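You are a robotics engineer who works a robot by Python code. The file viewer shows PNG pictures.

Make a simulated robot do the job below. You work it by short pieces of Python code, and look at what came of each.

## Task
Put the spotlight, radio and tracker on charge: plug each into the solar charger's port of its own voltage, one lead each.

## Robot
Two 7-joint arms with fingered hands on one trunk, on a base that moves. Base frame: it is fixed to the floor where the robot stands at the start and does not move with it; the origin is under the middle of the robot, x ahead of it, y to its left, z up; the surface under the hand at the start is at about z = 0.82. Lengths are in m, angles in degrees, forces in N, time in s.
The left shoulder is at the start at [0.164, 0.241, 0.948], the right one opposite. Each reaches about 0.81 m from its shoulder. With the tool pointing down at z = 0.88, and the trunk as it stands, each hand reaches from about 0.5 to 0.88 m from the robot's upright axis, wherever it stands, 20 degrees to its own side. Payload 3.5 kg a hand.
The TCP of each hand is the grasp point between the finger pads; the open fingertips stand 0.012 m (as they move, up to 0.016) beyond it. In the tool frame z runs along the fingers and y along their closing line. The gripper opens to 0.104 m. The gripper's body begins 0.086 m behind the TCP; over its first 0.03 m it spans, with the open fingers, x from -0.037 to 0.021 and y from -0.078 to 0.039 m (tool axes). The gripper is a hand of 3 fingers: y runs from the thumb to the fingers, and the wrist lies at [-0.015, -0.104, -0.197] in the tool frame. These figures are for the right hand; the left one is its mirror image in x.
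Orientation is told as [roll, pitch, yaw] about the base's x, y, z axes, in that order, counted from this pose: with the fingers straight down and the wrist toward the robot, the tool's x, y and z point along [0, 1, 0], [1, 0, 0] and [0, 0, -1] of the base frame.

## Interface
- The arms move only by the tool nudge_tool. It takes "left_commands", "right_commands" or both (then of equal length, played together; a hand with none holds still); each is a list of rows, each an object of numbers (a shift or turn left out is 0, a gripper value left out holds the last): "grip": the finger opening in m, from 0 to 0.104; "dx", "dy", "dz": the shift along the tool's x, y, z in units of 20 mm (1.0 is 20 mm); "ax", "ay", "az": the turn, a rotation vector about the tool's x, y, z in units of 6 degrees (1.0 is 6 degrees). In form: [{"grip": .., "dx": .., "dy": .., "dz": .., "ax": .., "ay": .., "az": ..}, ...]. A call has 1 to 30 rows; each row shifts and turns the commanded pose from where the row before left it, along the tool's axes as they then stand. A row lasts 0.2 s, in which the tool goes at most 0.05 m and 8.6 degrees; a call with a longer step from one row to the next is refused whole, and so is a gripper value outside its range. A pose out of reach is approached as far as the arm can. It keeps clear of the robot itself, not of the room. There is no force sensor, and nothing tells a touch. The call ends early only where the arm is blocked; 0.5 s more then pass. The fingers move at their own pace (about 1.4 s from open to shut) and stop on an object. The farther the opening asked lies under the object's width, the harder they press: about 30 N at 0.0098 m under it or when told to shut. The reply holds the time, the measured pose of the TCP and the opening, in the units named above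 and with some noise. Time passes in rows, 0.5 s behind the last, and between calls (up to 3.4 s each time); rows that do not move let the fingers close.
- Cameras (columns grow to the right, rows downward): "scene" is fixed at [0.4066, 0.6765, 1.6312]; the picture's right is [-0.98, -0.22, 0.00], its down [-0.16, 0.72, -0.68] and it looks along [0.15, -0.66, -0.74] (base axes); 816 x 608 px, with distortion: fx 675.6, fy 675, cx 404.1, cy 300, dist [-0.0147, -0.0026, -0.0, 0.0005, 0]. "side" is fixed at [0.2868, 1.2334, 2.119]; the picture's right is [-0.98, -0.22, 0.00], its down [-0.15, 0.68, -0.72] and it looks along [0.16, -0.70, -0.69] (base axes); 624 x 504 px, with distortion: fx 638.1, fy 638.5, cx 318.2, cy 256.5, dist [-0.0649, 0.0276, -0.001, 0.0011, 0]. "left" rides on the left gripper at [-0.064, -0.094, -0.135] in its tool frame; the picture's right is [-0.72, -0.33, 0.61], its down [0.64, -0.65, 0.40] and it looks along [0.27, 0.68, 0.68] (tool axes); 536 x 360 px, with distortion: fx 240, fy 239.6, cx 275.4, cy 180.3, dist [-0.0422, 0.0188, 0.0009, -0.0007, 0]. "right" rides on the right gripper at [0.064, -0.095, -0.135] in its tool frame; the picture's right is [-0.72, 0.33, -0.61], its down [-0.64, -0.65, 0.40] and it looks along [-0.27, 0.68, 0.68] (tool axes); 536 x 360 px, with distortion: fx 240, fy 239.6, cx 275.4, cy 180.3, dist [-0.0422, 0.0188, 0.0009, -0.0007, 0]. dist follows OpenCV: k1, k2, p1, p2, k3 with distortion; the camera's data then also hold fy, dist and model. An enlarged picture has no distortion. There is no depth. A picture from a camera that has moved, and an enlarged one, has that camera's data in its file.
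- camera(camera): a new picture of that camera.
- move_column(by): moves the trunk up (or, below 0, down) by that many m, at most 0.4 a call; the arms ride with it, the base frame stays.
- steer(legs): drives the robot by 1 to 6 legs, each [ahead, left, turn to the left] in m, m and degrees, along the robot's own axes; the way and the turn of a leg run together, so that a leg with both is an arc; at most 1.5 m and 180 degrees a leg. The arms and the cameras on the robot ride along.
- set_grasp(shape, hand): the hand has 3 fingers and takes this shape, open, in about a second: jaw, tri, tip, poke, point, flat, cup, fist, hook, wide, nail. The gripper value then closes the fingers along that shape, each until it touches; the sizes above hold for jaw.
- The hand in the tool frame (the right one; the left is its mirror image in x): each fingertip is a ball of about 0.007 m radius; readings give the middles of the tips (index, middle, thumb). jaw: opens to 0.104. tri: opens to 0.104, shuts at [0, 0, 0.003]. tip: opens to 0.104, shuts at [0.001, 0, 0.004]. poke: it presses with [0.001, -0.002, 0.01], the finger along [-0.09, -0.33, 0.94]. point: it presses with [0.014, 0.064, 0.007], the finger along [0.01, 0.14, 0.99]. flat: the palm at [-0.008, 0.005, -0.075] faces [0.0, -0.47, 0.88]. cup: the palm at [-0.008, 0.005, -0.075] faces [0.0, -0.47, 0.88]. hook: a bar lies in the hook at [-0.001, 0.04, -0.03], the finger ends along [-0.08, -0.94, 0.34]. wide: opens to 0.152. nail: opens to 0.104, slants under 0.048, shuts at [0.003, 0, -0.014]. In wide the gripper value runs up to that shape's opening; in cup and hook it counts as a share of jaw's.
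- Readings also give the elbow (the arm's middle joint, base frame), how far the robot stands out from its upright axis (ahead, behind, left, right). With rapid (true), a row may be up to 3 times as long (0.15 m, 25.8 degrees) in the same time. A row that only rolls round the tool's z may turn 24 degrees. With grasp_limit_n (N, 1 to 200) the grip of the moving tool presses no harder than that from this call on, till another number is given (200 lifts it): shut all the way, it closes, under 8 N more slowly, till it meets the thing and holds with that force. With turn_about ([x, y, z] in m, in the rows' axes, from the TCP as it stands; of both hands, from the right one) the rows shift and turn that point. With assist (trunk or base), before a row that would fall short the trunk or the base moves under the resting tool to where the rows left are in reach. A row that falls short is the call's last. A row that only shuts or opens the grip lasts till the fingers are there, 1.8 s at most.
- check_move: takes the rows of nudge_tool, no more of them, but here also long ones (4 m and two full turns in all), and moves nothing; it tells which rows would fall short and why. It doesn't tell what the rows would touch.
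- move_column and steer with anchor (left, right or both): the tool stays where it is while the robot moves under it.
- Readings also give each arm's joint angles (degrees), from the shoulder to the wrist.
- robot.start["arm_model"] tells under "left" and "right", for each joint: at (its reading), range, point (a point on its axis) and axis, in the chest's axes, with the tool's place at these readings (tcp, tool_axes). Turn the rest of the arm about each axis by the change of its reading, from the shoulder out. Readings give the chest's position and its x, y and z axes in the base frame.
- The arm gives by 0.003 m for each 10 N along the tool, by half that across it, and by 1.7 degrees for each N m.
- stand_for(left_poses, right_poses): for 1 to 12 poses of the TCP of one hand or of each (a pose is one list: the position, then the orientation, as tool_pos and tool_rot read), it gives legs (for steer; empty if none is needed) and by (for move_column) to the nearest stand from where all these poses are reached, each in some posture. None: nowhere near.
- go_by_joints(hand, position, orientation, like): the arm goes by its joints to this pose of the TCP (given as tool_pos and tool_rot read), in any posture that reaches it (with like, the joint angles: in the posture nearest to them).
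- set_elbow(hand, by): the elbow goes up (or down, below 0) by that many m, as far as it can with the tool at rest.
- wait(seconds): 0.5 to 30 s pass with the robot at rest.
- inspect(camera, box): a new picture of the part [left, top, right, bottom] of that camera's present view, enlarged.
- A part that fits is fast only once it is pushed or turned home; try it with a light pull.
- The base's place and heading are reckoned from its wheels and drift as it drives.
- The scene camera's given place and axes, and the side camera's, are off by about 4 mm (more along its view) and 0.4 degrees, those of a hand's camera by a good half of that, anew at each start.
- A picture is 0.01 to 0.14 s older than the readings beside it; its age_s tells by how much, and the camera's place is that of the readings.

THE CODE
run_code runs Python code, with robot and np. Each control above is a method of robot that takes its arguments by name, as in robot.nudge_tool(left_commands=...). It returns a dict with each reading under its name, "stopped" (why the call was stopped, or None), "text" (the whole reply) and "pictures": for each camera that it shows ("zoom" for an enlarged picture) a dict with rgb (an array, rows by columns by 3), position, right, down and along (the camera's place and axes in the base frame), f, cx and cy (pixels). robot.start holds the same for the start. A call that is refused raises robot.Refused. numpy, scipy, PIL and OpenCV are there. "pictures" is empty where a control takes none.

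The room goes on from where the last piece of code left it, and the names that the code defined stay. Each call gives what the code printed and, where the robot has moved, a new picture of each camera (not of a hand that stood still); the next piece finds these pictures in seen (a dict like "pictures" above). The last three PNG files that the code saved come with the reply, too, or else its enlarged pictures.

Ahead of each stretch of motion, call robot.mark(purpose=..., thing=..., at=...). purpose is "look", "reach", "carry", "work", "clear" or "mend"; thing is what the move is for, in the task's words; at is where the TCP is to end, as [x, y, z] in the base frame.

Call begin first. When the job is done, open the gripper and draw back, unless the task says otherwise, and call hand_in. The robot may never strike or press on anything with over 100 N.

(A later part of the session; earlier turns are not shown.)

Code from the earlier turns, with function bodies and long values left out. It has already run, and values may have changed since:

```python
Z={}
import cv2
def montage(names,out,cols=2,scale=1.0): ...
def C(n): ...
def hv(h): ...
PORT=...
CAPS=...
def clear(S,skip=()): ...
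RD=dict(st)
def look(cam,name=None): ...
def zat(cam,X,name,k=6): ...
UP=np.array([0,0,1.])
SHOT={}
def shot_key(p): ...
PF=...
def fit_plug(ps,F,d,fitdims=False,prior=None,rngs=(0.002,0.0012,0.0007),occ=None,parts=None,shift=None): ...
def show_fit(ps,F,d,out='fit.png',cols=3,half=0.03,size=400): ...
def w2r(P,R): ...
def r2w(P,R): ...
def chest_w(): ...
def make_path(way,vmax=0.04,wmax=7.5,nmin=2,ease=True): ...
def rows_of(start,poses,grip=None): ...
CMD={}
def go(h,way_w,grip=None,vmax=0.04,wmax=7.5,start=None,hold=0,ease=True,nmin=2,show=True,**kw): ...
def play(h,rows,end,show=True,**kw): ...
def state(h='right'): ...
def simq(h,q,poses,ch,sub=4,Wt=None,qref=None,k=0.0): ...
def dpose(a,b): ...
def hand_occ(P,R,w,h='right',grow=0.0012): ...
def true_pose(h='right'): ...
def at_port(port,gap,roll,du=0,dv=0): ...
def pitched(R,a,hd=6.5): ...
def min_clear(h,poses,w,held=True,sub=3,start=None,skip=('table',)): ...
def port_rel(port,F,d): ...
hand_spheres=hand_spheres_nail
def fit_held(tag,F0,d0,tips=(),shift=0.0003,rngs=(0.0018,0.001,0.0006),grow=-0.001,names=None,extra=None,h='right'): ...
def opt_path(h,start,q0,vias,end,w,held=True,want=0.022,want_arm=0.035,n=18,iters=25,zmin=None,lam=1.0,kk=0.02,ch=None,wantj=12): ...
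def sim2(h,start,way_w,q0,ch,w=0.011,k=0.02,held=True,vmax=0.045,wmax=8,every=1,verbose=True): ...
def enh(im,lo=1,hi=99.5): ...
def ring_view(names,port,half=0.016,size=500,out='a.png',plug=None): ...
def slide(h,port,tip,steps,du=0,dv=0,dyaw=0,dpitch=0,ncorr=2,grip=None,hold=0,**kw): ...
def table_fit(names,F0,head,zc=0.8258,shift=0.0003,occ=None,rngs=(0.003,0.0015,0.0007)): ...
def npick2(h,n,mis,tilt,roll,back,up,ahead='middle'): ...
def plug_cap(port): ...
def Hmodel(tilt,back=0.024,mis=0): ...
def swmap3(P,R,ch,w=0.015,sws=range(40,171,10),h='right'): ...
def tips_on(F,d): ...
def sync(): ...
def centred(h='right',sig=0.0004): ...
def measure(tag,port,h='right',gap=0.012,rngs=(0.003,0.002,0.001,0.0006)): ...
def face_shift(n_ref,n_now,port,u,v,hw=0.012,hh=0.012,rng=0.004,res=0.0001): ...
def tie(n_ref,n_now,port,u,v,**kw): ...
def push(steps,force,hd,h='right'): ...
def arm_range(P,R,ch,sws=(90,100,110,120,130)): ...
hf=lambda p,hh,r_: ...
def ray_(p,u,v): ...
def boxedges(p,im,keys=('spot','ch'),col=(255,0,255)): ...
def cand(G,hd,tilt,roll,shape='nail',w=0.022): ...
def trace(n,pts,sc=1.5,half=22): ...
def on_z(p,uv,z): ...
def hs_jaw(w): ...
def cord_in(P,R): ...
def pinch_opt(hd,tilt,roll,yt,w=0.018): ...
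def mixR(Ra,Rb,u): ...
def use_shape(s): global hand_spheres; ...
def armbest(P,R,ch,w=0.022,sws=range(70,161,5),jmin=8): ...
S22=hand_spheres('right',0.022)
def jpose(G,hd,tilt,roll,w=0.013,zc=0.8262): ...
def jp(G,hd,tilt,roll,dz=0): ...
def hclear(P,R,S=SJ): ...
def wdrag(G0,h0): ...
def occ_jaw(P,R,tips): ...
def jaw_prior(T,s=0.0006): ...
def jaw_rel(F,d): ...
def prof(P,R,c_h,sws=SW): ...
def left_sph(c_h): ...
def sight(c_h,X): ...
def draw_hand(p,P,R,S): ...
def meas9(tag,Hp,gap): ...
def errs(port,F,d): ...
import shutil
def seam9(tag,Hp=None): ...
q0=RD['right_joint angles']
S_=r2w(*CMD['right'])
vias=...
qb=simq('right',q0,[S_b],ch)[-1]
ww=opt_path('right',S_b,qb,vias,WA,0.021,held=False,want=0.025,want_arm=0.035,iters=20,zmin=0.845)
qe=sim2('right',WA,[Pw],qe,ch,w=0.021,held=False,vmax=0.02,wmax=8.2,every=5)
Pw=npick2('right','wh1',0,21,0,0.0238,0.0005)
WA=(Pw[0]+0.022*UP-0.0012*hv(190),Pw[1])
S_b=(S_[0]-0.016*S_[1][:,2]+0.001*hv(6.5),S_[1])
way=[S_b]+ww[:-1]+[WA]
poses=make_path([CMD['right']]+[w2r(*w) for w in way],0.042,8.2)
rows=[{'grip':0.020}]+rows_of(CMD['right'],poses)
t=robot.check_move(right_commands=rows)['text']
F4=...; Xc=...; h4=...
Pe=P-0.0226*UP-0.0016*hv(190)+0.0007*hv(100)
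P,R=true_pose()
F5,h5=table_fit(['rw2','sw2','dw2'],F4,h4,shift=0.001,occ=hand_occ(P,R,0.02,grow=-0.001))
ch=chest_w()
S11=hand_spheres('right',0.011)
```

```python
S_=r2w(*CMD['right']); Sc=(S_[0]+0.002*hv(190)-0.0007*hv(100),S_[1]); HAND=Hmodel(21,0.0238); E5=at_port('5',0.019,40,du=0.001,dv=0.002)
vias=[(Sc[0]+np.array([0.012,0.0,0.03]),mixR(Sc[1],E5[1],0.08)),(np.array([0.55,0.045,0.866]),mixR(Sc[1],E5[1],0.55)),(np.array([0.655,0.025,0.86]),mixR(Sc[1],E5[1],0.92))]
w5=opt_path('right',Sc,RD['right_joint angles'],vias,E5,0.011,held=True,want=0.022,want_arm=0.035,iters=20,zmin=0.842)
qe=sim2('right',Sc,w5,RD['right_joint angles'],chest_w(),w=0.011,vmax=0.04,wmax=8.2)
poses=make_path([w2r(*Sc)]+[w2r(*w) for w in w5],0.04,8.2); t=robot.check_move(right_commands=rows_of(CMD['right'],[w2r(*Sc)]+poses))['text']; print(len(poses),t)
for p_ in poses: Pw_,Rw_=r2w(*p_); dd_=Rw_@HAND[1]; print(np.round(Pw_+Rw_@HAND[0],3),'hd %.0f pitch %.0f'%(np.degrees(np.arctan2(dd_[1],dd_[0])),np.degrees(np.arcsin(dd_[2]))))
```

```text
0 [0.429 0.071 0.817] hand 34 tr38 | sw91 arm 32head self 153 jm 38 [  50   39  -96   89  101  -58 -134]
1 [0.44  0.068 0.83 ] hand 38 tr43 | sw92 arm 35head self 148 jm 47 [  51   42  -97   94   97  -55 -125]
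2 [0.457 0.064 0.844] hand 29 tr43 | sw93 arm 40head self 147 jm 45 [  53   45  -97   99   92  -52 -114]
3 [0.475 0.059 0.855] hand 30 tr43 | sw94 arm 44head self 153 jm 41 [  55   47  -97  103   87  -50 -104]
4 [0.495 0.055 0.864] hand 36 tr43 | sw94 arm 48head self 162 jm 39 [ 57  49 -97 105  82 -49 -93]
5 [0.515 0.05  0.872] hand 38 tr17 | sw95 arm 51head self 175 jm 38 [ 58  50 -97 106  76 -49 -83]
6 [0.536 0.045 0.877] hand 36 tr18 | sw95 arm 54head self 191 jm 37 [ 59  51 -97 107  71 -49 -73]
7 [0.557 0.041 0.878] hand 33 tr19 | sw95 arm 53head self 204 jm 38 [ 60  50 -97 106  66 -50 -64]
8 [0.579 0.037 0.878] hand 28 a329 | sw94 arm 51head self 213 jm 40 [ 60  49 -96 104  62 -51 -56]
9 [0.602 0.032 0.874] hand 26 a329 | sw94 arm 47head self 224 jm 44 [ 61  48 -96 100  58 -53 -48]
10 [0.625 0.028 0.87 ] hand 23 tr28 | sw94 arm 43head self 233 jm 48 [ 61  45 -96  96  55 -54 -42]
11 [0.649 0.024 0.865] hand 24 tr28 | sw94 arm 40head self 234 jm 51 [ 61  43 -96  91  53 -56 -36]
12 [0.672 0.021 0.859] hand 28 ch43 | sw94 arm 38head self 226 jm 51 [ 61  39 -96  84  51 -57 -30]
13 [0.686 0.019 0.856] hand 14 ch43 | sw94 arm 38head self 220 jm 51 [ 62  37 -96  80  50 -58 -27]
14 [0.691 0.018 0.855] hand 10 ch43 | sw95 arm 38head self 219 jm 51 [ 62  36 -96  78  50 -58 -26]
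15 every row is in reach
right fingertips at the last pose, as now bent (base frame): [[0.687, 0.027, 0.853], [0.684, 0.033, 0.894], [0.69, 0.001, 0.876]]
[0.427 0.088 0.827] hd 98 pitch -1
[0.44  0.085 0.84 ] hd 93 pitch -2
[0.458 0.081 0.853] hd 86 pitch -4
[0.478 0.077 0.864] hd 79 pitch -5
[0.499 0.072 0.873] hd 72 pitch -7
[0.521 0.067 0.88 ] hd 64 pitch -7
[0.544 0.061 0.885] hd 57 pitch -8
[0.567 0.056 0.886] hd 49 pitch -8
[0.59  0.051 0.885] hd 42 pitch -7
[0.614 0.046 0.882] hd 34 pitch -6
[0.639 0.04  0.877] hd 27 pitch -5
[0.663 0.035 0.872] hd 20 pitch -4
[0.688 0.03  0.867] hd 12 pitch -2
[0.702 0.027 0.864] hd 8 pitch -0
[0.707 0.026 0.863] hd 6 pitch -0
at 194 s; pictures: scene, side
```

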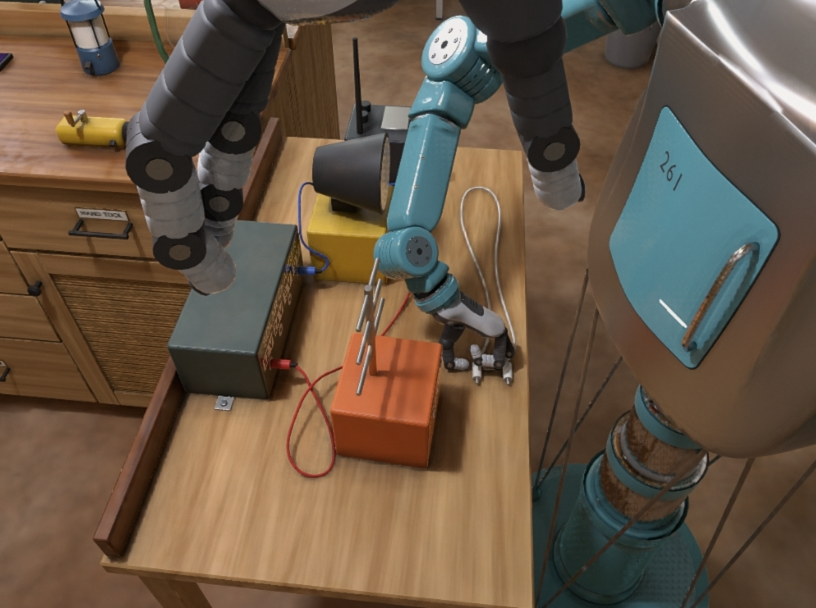

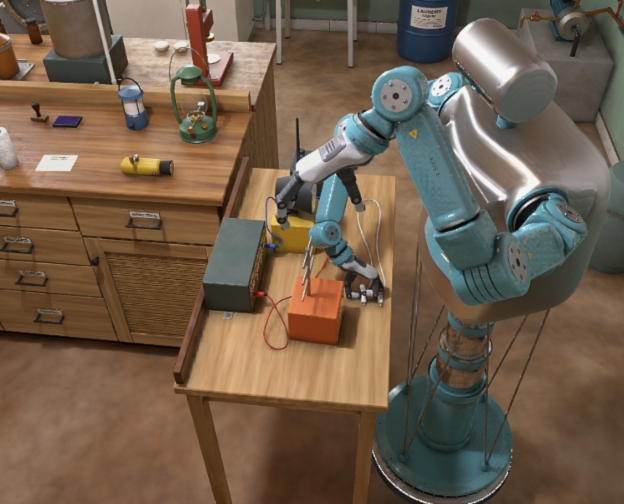

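```python
def measP(tag,port,Hp,gap,tp=None,cams='rsd',rngs=(0.003,0.002,0.001,0.0006),shift=0.0003):
    c,hd=PORT[port]; Xp=c-gap*hv(hd)
    for k in('scene','side','right'): look(k,k+tag)
    zat('right',Xp-0.008*hv(hd),'r'+tag,4); zat('scene',Xp,'s'+tag,6); zat('side',Xp,'d'+tag,6)
    sk=shot_key(Z['r'+tag]); SHOT[sk]=np.zeros(6)
    if tp:
        ref,pt,u,v,hw,hh=tp; c2,h2=PORT[pt]; zat('right',c2+u*hv(h2-90)+v*UP,'r'+tag+'t',3)
        X,s,a,b=face_shift(ref,'r'+tag+'t',pt,u,v,hw=hw,hh=hh,rng=0.0035); montage([enh(a),enh(b)],'a.png')
        g=lambda im:cv2.GaussianBlur(im.astype(np.float32).mean(2),(0,0),3); sc=cv2.matchTemplate(g(b),g(a),cv2.TM_CCOEFF_NORMED).max()
        if sc>0.8 and np.abs(s).max()<0.0033 and shot_key(Z['r'+tag+'t'])==sk: tie(ref,'r'+tag+'t',pt,u,v,hw=hw,hh=hh,rng=0.0035)
        else: shift=0.0007
    P,R=true_pose(); print('pic-cmd',dpose(w2r(P,R),CMD['right']),'w',RD['right_gripper_width'])
    F,d,H_=fit_held(tag,P+R@Hp[0],R@Hp[1],shift=shift,rngs=rngs,names=[k+tag for k in cams]); port_rel(port,F,d); return F,d,H_
rows=rows_of(CMD['right'],[w2r(*Sc)],{0:0.0168})+[{'grip':0.0},{'dx':0.0}]
play('right',rows,w2r(*Sc),grasp_limit_n=5); w=RD['right_gripper_width']
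if 0.006<w<0.0145:
    robot.mark(purpose='carry',thing='white plug to the charger\'s 5 V port',at=[float(v) for v in E5[0]])
    go('right',w5,vmax=0.04,wmax=8.2,hold=1,grasp_limit_n=4); state()
    TP5=('rc3b','9',0.006,0.052,0.016,0.009)
    F,d,H1=measP('v1','5',HAND,0.019,TP5); tips_on(F,d)
```

```text
rows 3 t 194.8 stopped None | err mm [ 1.3 -1.6  1.9] deg [0.05 0.31 0.05] | w 0.0147 tips [[0.0033, 0.0129, -0.015], [-0.0077, -0.0034, -0.0546], [0.0028, -0.0129, -0.0154]]
q [49.0, 37.8, -96.1, 86.9, 102.5, -59.0, -137.0] swivel 91 chest [0.1543, 0.0811, 1.3429] base [0.142, 0.0754, 24.6]
at 195 s; pictures: scene, right, side
```

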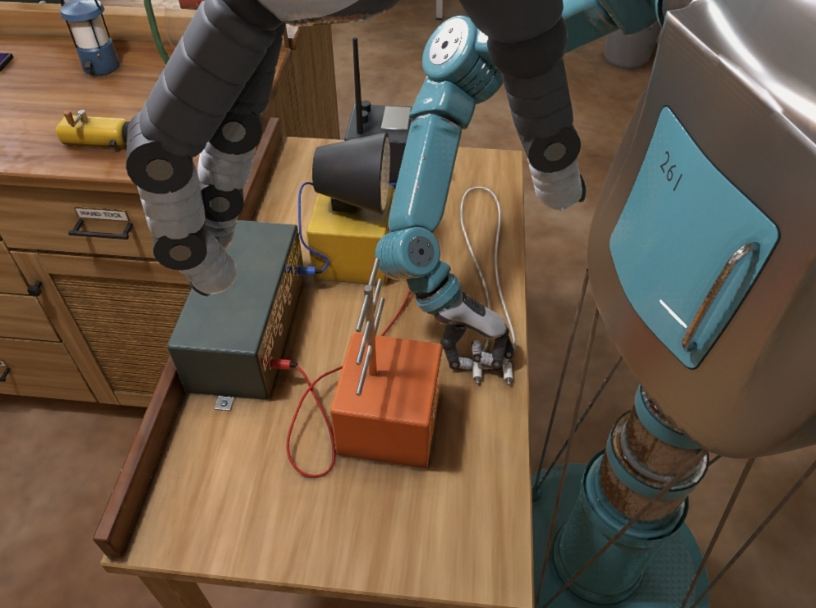

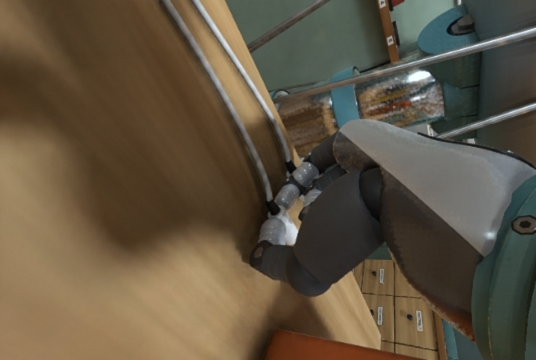

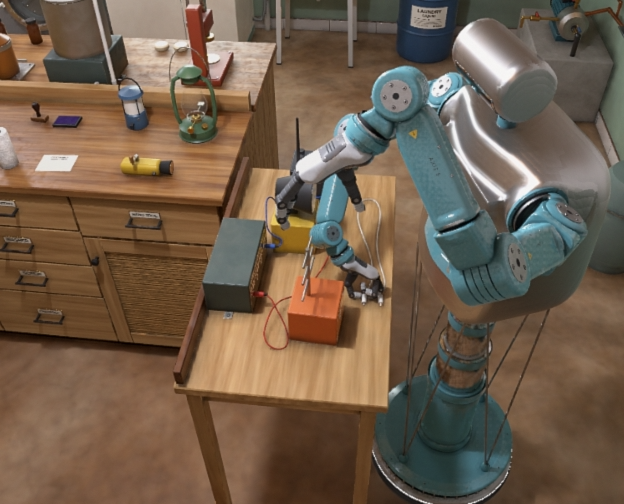

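```python
r=robot.camera(camera='right'); print({k:v for k,v in r.items() if k not in('pictures',)})
for k in('scene','side','right'): look(k,k+'w3')
zat('right',Xc,'rw3',3); zat('scene',Xc,'sw3',7); zat('side',Xc,'dw3',7); P,R=true_pose()
F6,h6=table_fit(['rw3','sw3','dw3'],F5,h5,shift=0.001,occ=hand_occ(P,R,0.012,grow=-0.001)); tips_on(F6,hv(h6))
```

```text
{'stopped': None, 'text': 'taken', 'taken': ''}
F [0.4227 0.0875 0.8258] sd [0.62 0.74 0.29] head 99.1 pitch 0.2 sd [0.1 0.2] n [33, 48, 52]  [-0.2  0.4 -0.  -0.3 -0.1 -0.2]
  along -25.6 left 12.3 up 1.1
  along -24.9 left -13.5 up 1.6
at 195 s; pictures: fit.png
```

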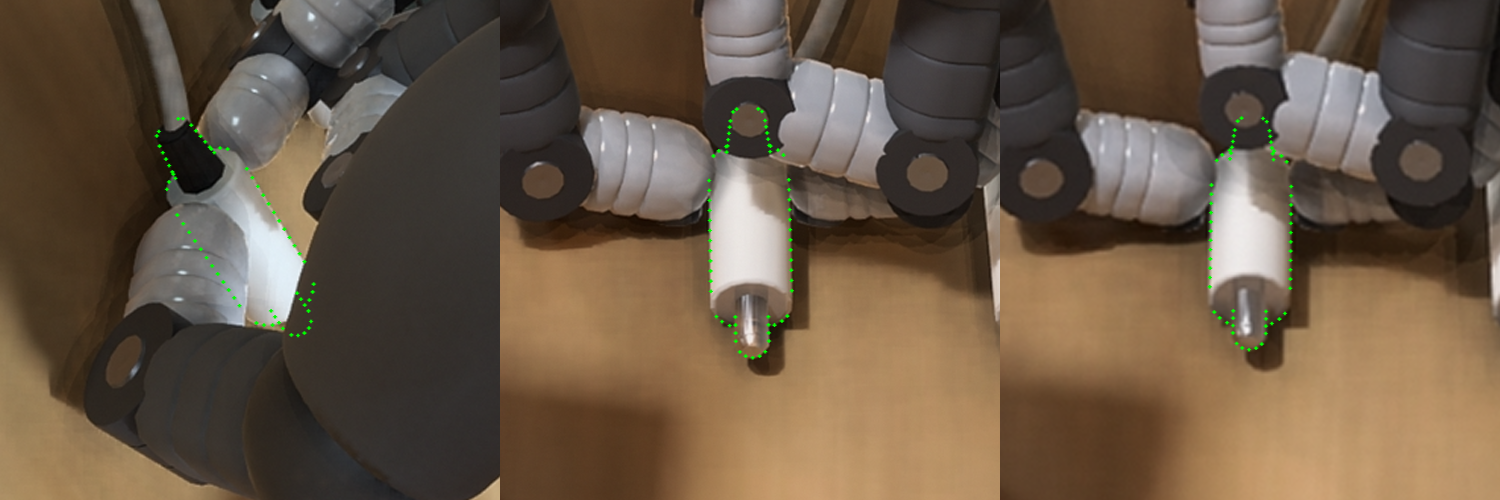

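```python
play('right',[{'grip':0.0}],CMD['right'],grasp_limit_n=5); w=RD['right_gripper_width']
if 0.006<w<0.0132:
    robot.mark(purpose='carry',thing='white plug to the charger\'s 5 V port',at=[float(v) for v in E5[0]])
    go('right',w5,vmax=0.04,wmax=8.2,hold=1,grasp_limit_n=4); state()
    TP5=('rc3b','9',0.006,0.052,0.016,0.009); HAND=Hmodel(21,0.0248)
    F,d,H1=measP('v1','5',HAND,0.019,TP5); tips_on(F,d)
```

```text
rows 1 t 195.4 stopped None | err mm [ 1.2 -1.6  2.1] deg [0.05 0.31 0.05] | w 0.0129 tips [[0.0026, 0.012, -0.015], [-0.0078, -0.0029, -0.0573], [0.0032, -0.0115, -0.0165]]
q [49.0, 37.8, -96.1, 86.9, 102.4, -59.0, -136.9] swivel 91 chest [0.1543, 0.081, 1.3429] base [0.142, 0.0754, 24.6]
rows 16 t 199.1 stopped None | err mm [ 0.4 -2.5 -0.5] deg [0.1  0.01 0.05] | w 0.0107 tips [[0.0026, 0.0121, -0.0147], [-0.0083, -0.003, -0.0536], [0.0018, -0.0129, -0.015]]
q [58.4, 36.8, -90.9, 78.2, 47.8, -59.6, -28.6] swivel 90 chest [0.1544, 0.081, 1.3434] base [0.142, 0.0754, 24.6]
clear hand (0.0283, 'ch', 15) arm (0.0312, 'head', 15)
shift right, up [ 1.6 -1.6] score 0.15
pic-cmd [-1.09 -2.69 -0.91 -0.03  0.05  0.13] w 0.0107
F [0.7074 0.0265 0.8647] sd [0.67 1.42 1.36] head 9.6 pitch 7.4 sd [0.2 0.7] n [36, 11, 19]  [ 1.1  0.6  0.5  0.3  0.6 -0.6]
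in hand: F [-22.4  -0.1  -6.4] d [-0.9719 -0.0438  0.2311] tilt 13.4 mis 2.5
  tip along -26.7 off [-1.  11.  -2.1]
  tip along -24.9 off [ -0.  -13.9  -2.8]
tip: gap 9.3 left 2.4 up 4.5 | front: gap 18.5 left 1.9 up 3.3 | yaw 3.1 pitch 7.4
  along -26.7 left 9.9 up -8.8
  along -24.9 left -8.9 up 7.7
at 199 s; pictures: scene, right, side, a.png, fit.png
```

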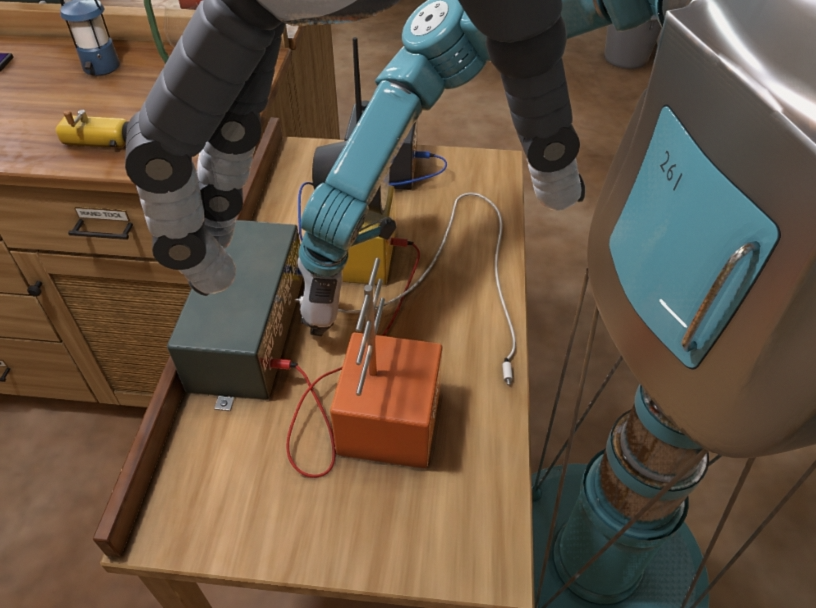

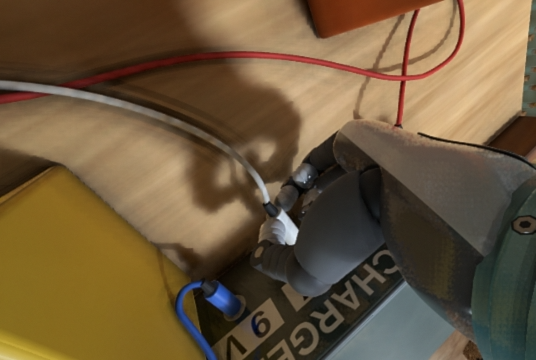

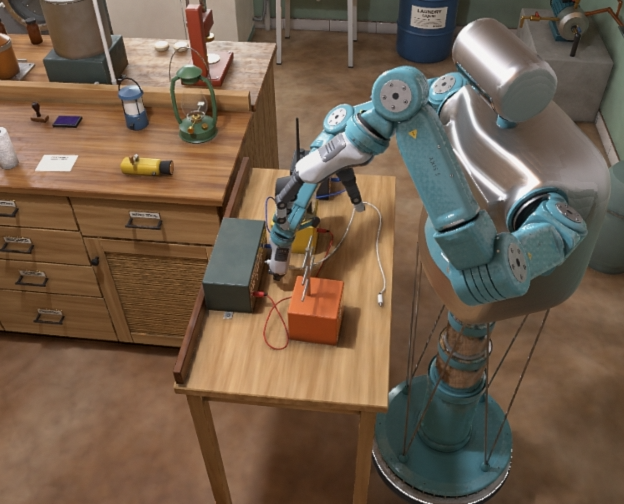

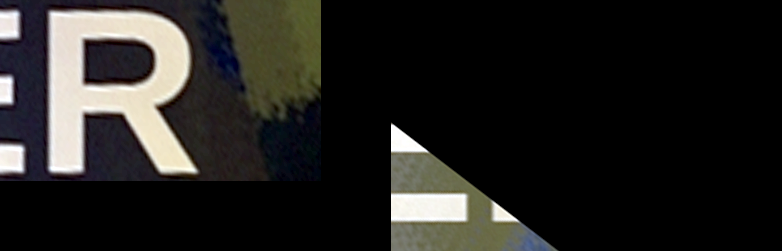

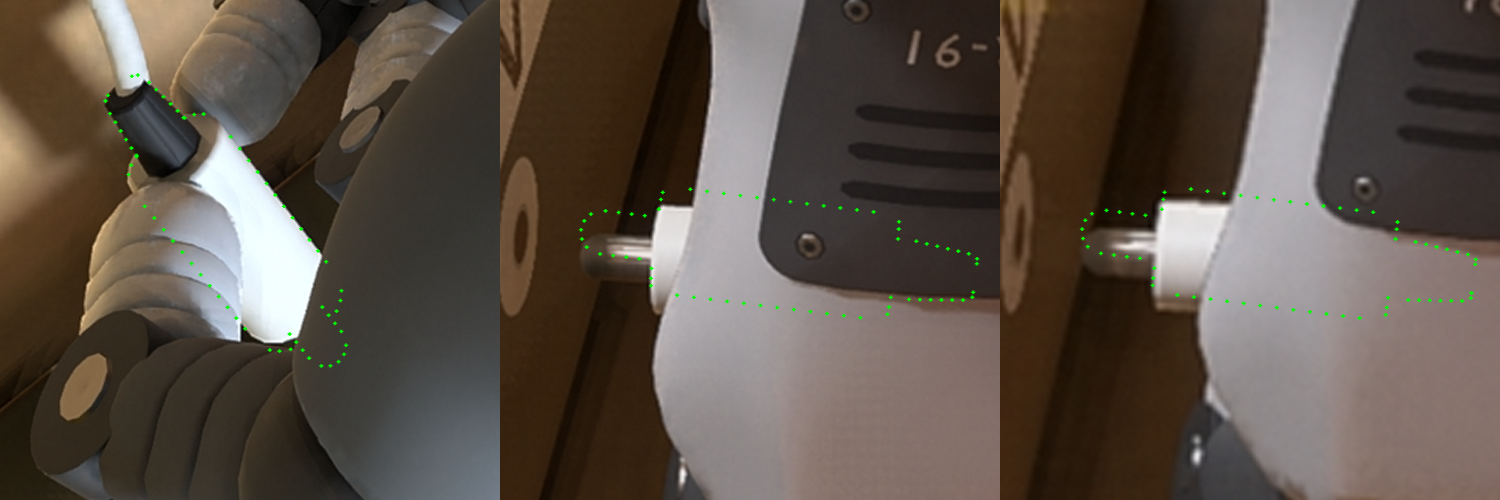

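```python
TP5=('rc3b','9',-0.028,0.052,0.012,0.009)
ref,pt,u,v,hw,hh=TP5; c2,h2=PORT[pt]; zat('right',c2+u*hv(h2-90)+v*UP,'rv1t',3); print(shot_key(Z['rv1t'])==shot_key(Z['rv1']))
if shot_key(Z['rv1t'])!=shot_key(Z['rv1']):
    for k in('scene','side','right'): look(k,k+'v1')
    c,hd=PORT['5']; Xp=c-0.019*hv(hd); zat('right',Xp-0.008*hv(hd),'rv1',4); zat('scene',Xp,'sv1',6); zat('side',Xp,'dv1',6); zat('right',c2+u*hv(h2-90)+v*UP,'rv1t',3)
a,b=tie(ref,'rv1t',pt,u,v,hw=hw,hh=hh,rng=0.0035); montage([enh(a),enh(b)],'a.png')
F0=F+np.array([0,0.001,-0.0022]); d0=pitched(hv(10),2) if False else np.array([np.cos(np.radians(10)),np.sin(np.radians(10)),0.03])
F,d,H1=fit_held('v1',F0,d0,shift=0.0003,rngs=(0.0015,0.001,0.0006)); port_rel('5',F,d); tips_on(F,d)
```

```text
True
shift right, up [ 1.4 -1.4] score 0.82
shot shift [0.59 1.37 0.98] ray [ 0.87 -0.02 -0.49]
F [0.7077 0.0278 0.8626] sd [0.25 0.34 0.42] head 10.2 pitch 2.5 sd [0.1 0.5] n [38, 19, 24]  [ 0.3  0.1  0.1 -0.   0.2 -0.1]
in hand: F [-21.3   1.9  -4.4] d [-0.9575  0.0183  0.2877] tilt 16.7 mis -1.1
  tip along -25.6 off [-0.7 10.7 -3. ]
  tip along -25.4 off [ -1.3 -14.3  -3.3]
tip: gap 8.8 left 3.8 up 1.6 | front: gap 18.0 left 3.2 up 1.2 | yaw 3.7 pitch 2.5
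  along -25.6 left 10.2 up -5.7
  along -25.4 left -8.6 up 10.8
at 199 s; pictures: a.png, fit.png
```

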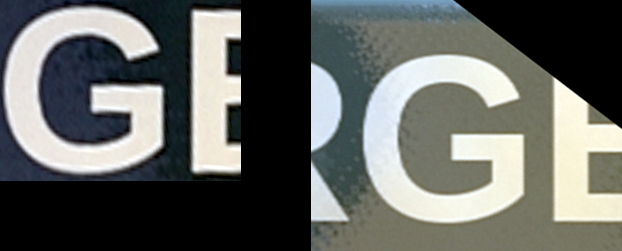

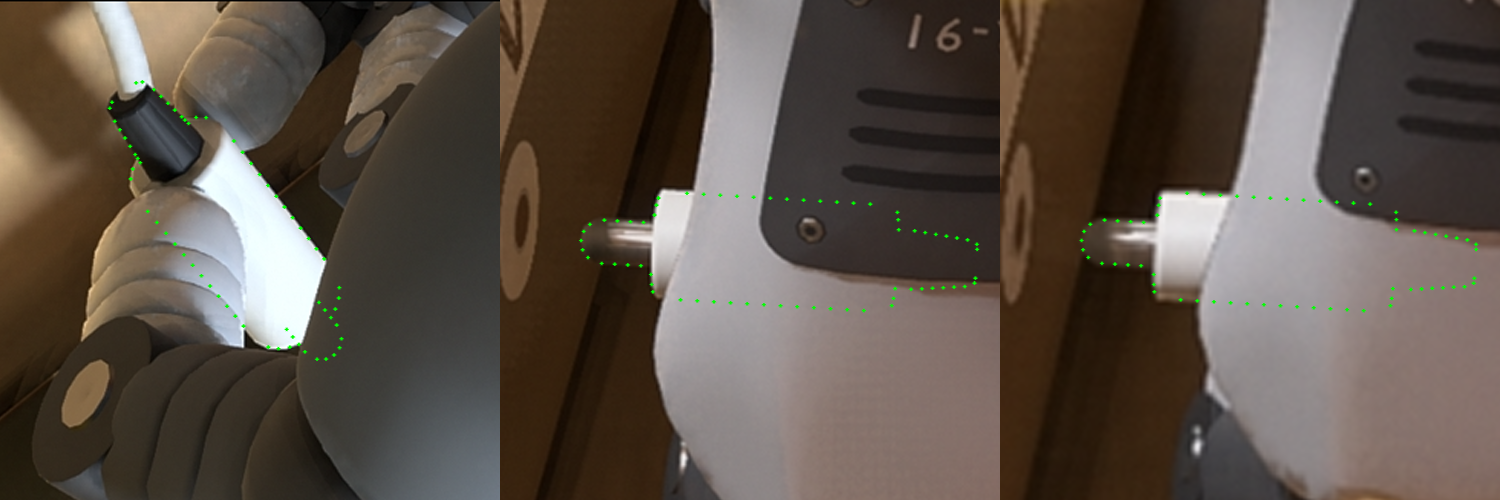

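```python
X,g,u,v,yw,pt=errs('5',F,d)
slide('right','5',X,((g-0.0023)*0.4,g-0.0023),du=-u,dv=-v,dyaw=-0.9*yw,dpitch=-0.8*pt,ncorr=2,grasp_limit_n=4); state()
TP5=('rc3b','9',-0.036,0.052,0.012,0.008)
F,d,H2=measP('v2','5',H1,0.0116,TP5,rngs=(0.0016,0.001,0.0006)); tips_on(F,d)
ring_view(['sv2','dv2'],'5',half=0.014,size=400,out='b.png',plug=(F,d))
```

```text
rows 2 t 200.0 stopped None | err mm [ 1.   0.4 -1.3] deg [ 0.06  0.3  -0.25] | w 0.0107 tips [[0.0026, 0.0121, -0.0147], [-0.0083, -0.003, -0.0536], [0.0018, -0.0129, -0.015]]
q [60.0, 35.0, -91.5, 73.4, 53.1, -59.7, -29.6] swivel 91 chest [0.1544, 0.0811, 1.3435] base [0.142, 0.0754, 24.6]
clear hand (0.0194, 'ch', 15) arm (0.0367, 'head', 16)
shift right, up [ 1.7 -1.7] score 0.96
shift right, up [ 1.7 -1.7] score 0.96
shot shift [0.74 1.67 1.09] ray [ 0.84 -0.02 -0.54]
pic-cmd [ 0.73  1.68 -0.07  0.03  0.44 -0.3 ] w 0.0107
F [0.7154 0.027  0.8613] sd [0.28 0.26 0.36] head 7.0 pitch 2.6 sd [0.1 0.7] n [37, 5, 17]  [-0.   0.   0.2  0.1 -0.2 -0.1]
in hand: F [-21.4   1.8  -4.5] d [-0.9682 -0.004   0.2503] tilt 14.5 mis 0.2
  tip along -25.8 off [-1.  10.2 -3.7]
  tip along -25.0 off [ -1.  -14.8  -4.2]
tip: gap 1.2 left 1.6 up 0.3 | front: gap 10.5 left 1.5 up -0.1 | yaw 0.5 pitch 2.6
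  along -25.8 left 10.3 up -4.8
  along -25.0 left -8.5 up 11.7
at 200 s; pictures: scene, right, side, a.png, fit.png, b.png
```

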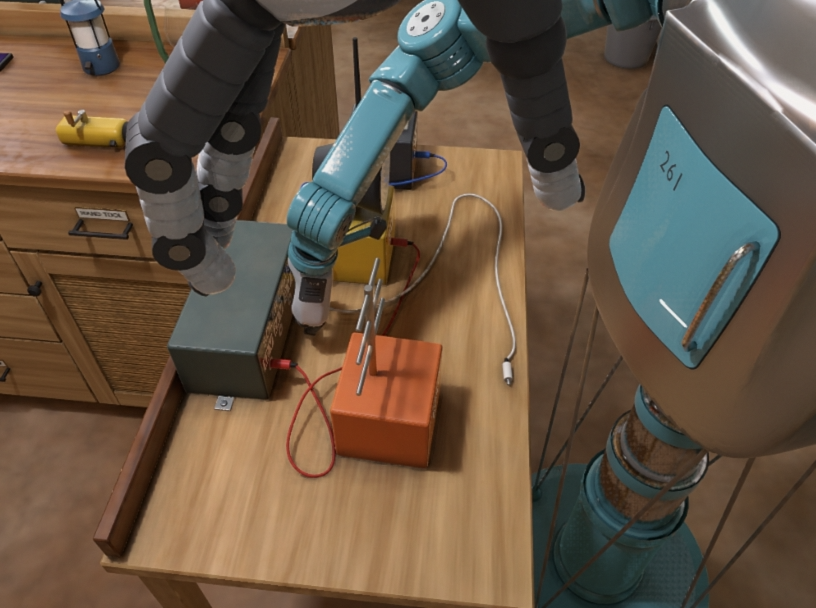

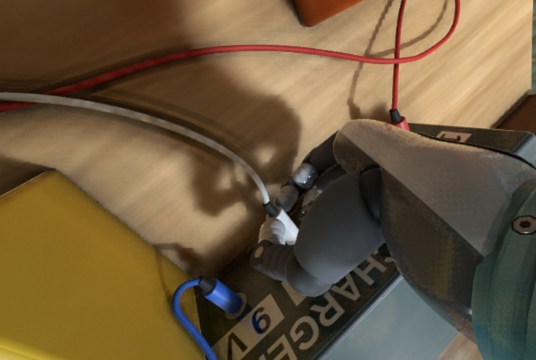

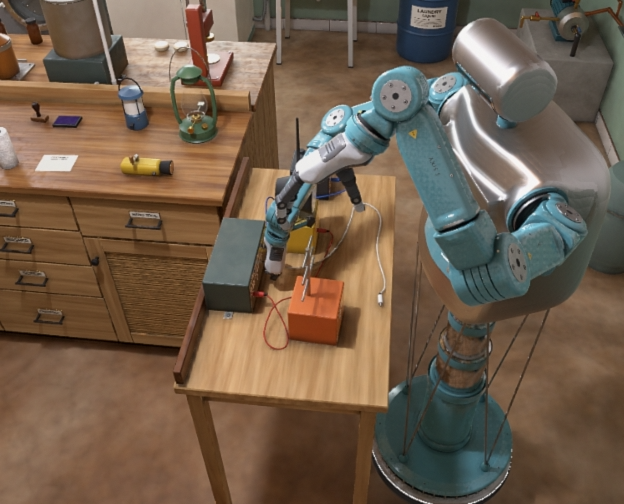

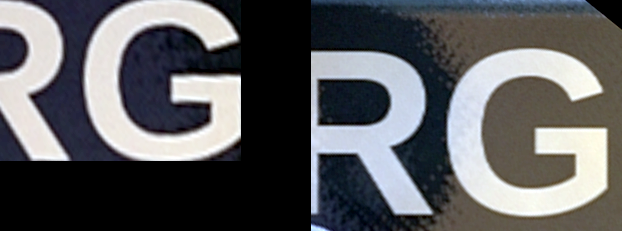

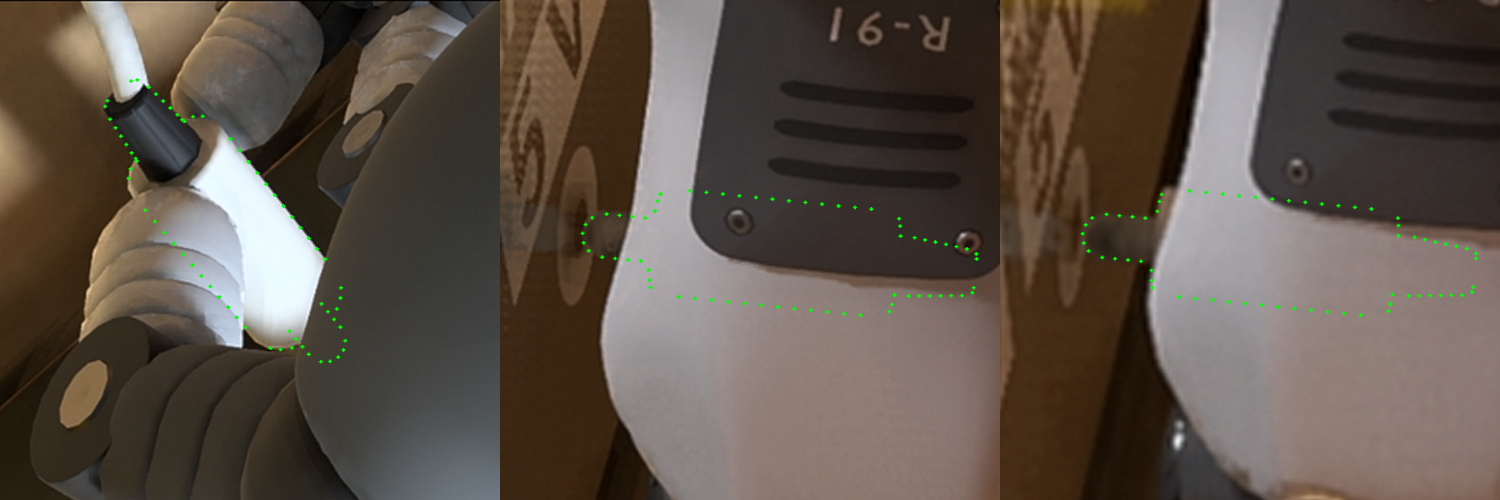

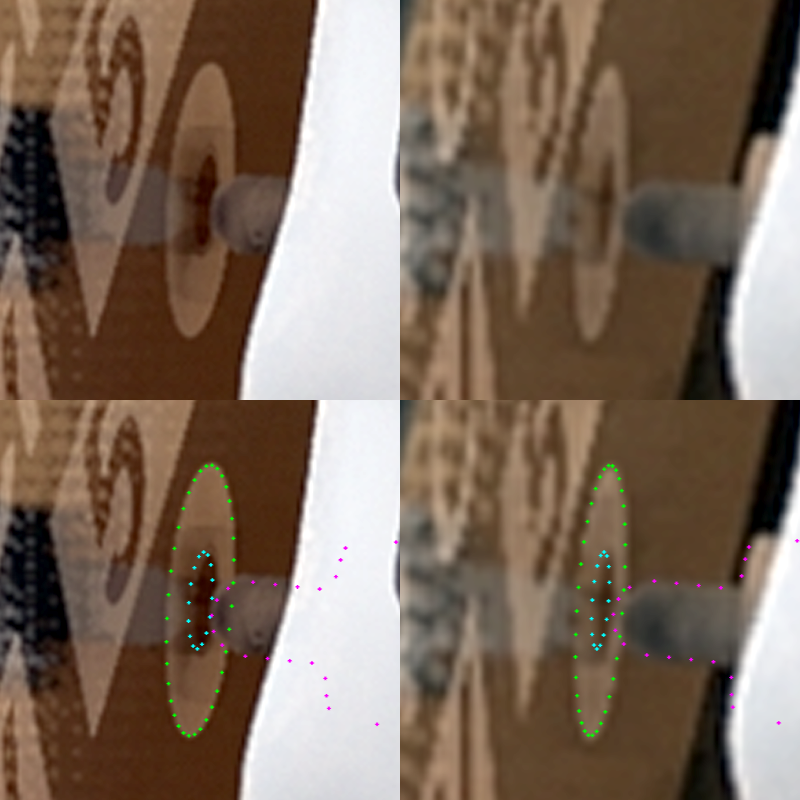

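```python
robot.mark(purpose='work',thing='white plug into the charger\'s 5 V port',at=[float(v) for v in true_pose()[0]+0.0105*hv(6.5)])
X,g,u,v,yw,pt=errs('5',F,d)
slide('right','5',X,(0.0,0.0027),du=-0.0015,dv=-0.0002,dpitch=-1.2,ncorr=1,grasp_limit_n=4); state()
F,d,H3=measP('v3','5',H2,0.0085,TP5,rngs=(0.0016,0.001,0.0006)); tips_on(F,d)
ring_view(['sv3','dv3'],'5',half=0.014,size=400,out='b.png',plug=(F,d))
```

```text
rows 2 t 200.7 stopped None | err mm [-0. -3. -1.] deg [-0.04 -0.28  0.05] | w 0.0107 tips [[0.0026, 0.0121, -0.0147], [-0.0083, -0.003, -0.0536], [0.0018, -0.0129, -0.015]]
q [60.2, 34.8, -91.2, 71.9, 54.9, -59.8, -31.7] swivel 91 chest [0.1544, 0.081, 1.3435] base [0.142, 0.0754, 24.6]
clear hand (0.0167, 'ch', 15) arm (0.0369, 'head', 16)
shift right, up [1.7 0.6] score 0.95
shift right, up [1.7 0.6] score 0.95
shot shift [-0.34  1.69 -0.5 ] ray [ 0.82 -0.   -0.57]
pic-cmd [-0.06 -1.11 -0.17  0.12 -0.29  0.07] w 0.0107
F [0.7174 0.0254 0.8615] sd [0.31 0.27 0.37] head 9.2 pitch 0.8 sd [0.1 0.8] n [36, 2, 13]  [ 0.   0.   1.8 -0.  -0.1  0.1]
in hand: F [-20.9   2.2  -5.4] d [-0.9706  0.0349  0.2383] tilt 13.8 mis -2.0
  tip along -24.7 off [-0.4 10.7 -3.4]
  tip along -24.9 off [ -1.4 -14.3  -3.7]
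tip: gap -0.5 left 0.2 up 0.3 | front: gap 8.7 left -0.3 up 0.1 | yaw 2.7 pitch 0.8
  along -24.7 left 10.4 up -4.6
  along -24.9 left -8.4 up 11.8
at 201 s; pictures: scene, side, a.png, fit.png, b.png
```

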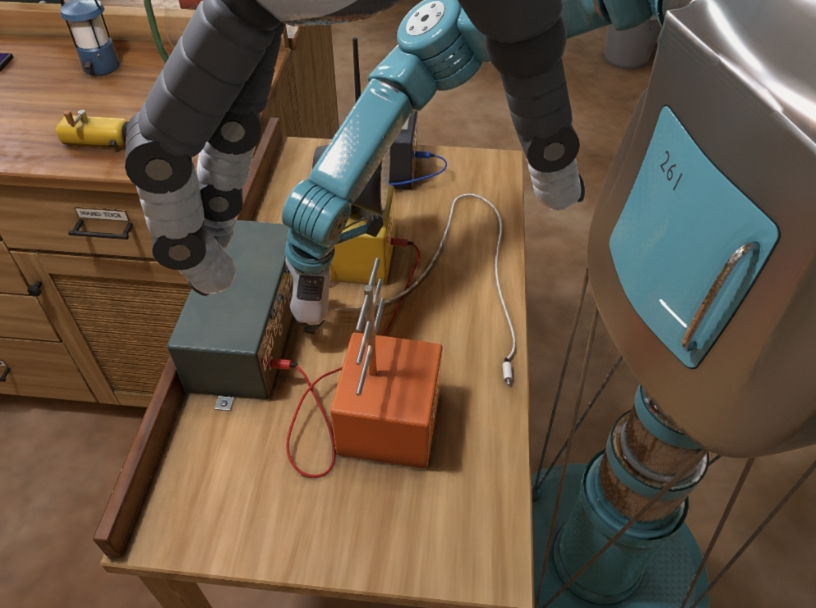

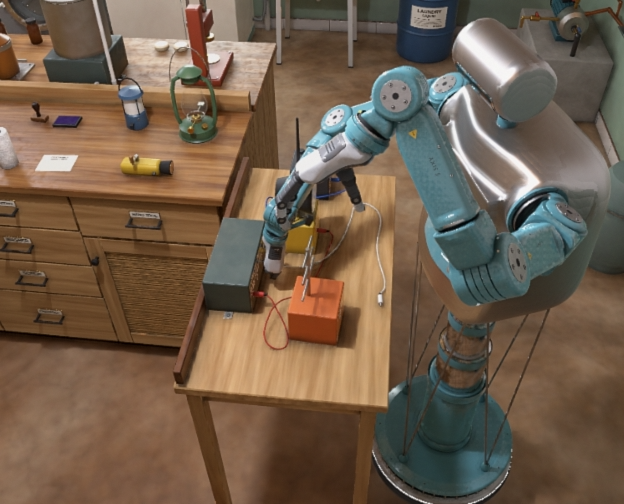

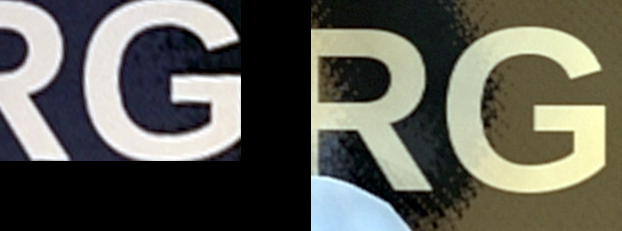

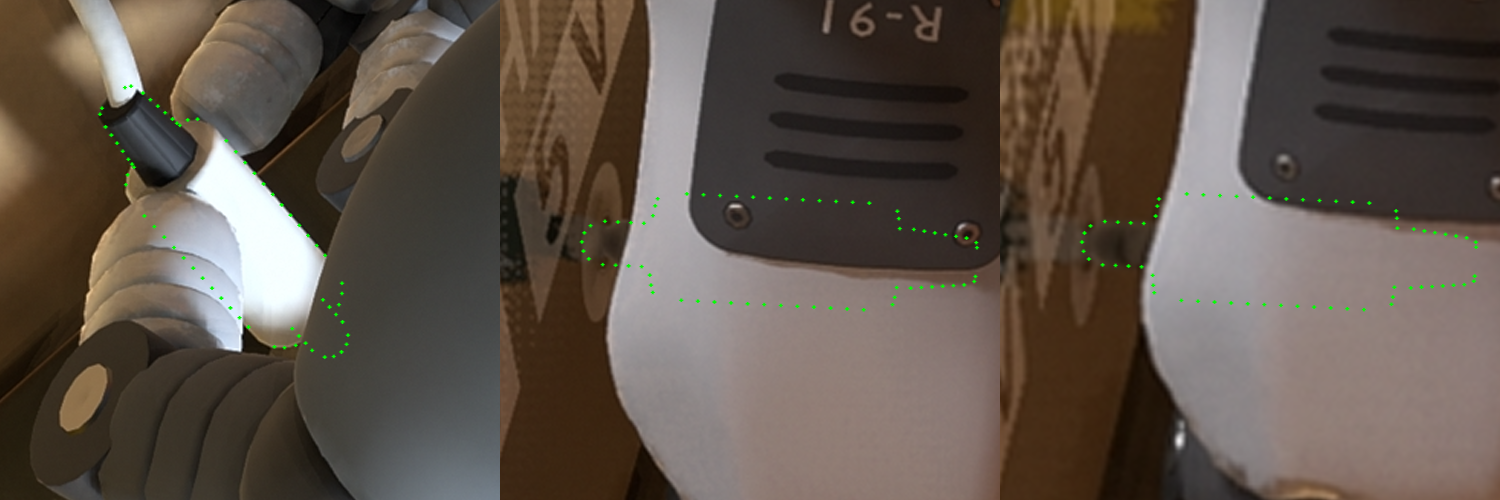

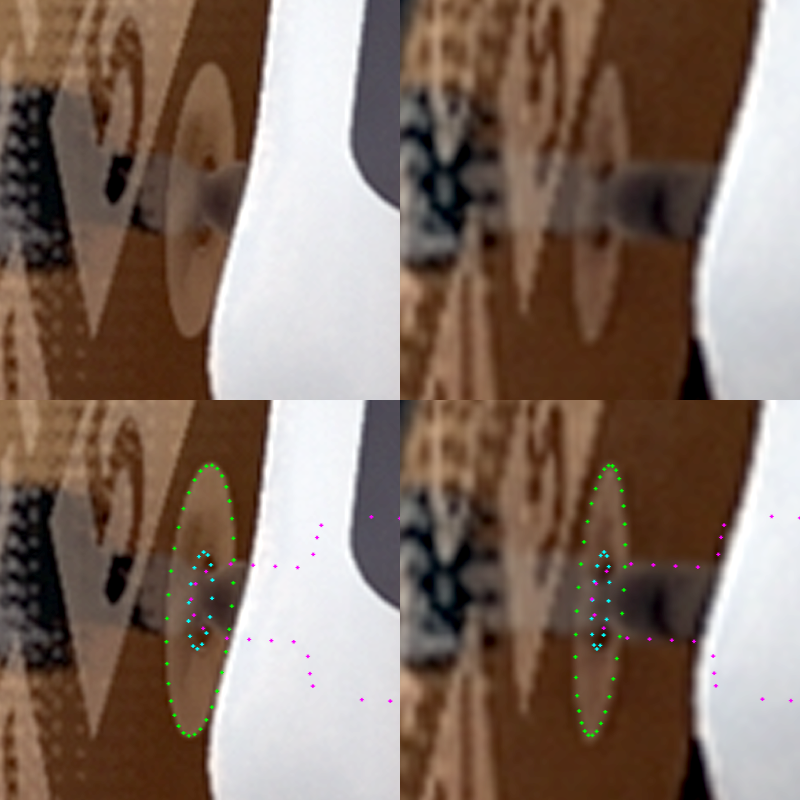

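```python
P,R=r2w(*CMD['right']); poses=[w2r(P+s*hv(6.5)+0.0009*hv(96.5),R) for s in(0.0006,0.0035,0.0075,0.0115,0.0147,0.0167)]
play('right',rows_of(w2r(P,R),poses),poses[-1],grasp_limit_n=30); state()
def seamP(tag,port,cams='rd',g0=0.0015):
    c,hd=PORT[port]
    for k in('scene','side','right'): look(k,k+tag)
    zat('right',c-0.014*hv(hd),'r'+tag,4); zat('scene',c-0.012*hv(hd),'s'+tag,6); zat('side',c-0.012*hv(hd),'d'+tag,6)
    F,d,H_=fit_held(tag,c-g0*hv(hd),hv(hd),shift=0.0008,rngs=(0.0025,0.0012,0.0006),names=[k+tag for k in cams]); port_rel(port,F,d); return F,d
F,d=seamP('v4','5'); ring_view(['sv4','dv4','rv4'],'5',half=0.016,size=400,out='a.png',plug=(F,d))
```

```text
rows 6 t 202.1 stopped None | err mm [-4. -3. -2.] deg [-0.06 -0.05  0.26] | w 0.0088 tips [[0.0045, 0.0112, -0.0136], [-0.0085, -0.0028, -0.0592], [0.0048, -0.0103, -0.016]]
q [60.5, 32.7, -90.5, 66.8, 57.0, -58.9, -35.5] swivel 91 chest [0.155, 0.0816, 1.3443] base [0.142, 0.0754, 24.6]
clear hand (0.0028, 'ch', 15) arm (0.0402, 'head', 16)
F [0.7244 0.0249 0.8606] sd [0.67 0.78 0.8 ] head 5.0 pitch -2.0 sd [0.2 1.1] n [37, 5]  [-0.2  0.3 -0.1  0.7]
in hand: F [-16.1  -0.2  -7.3] d [-0.9479  0.0062  0.3184] tilt 18.6 mis -0.4
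  tip along -21.4 off [ 0.3 11.5  0.5]
  tip along -22.6 off [ -0.6 -10.   -1.5]
tip: gap -7.4 left -1.8 up -1.1 | front: gap 1.9 left -1.6 up -0.8 | yaw -1.5 pitch -2.0
at 202 s; pictures: scene, right, side, fit.png, a.png
```

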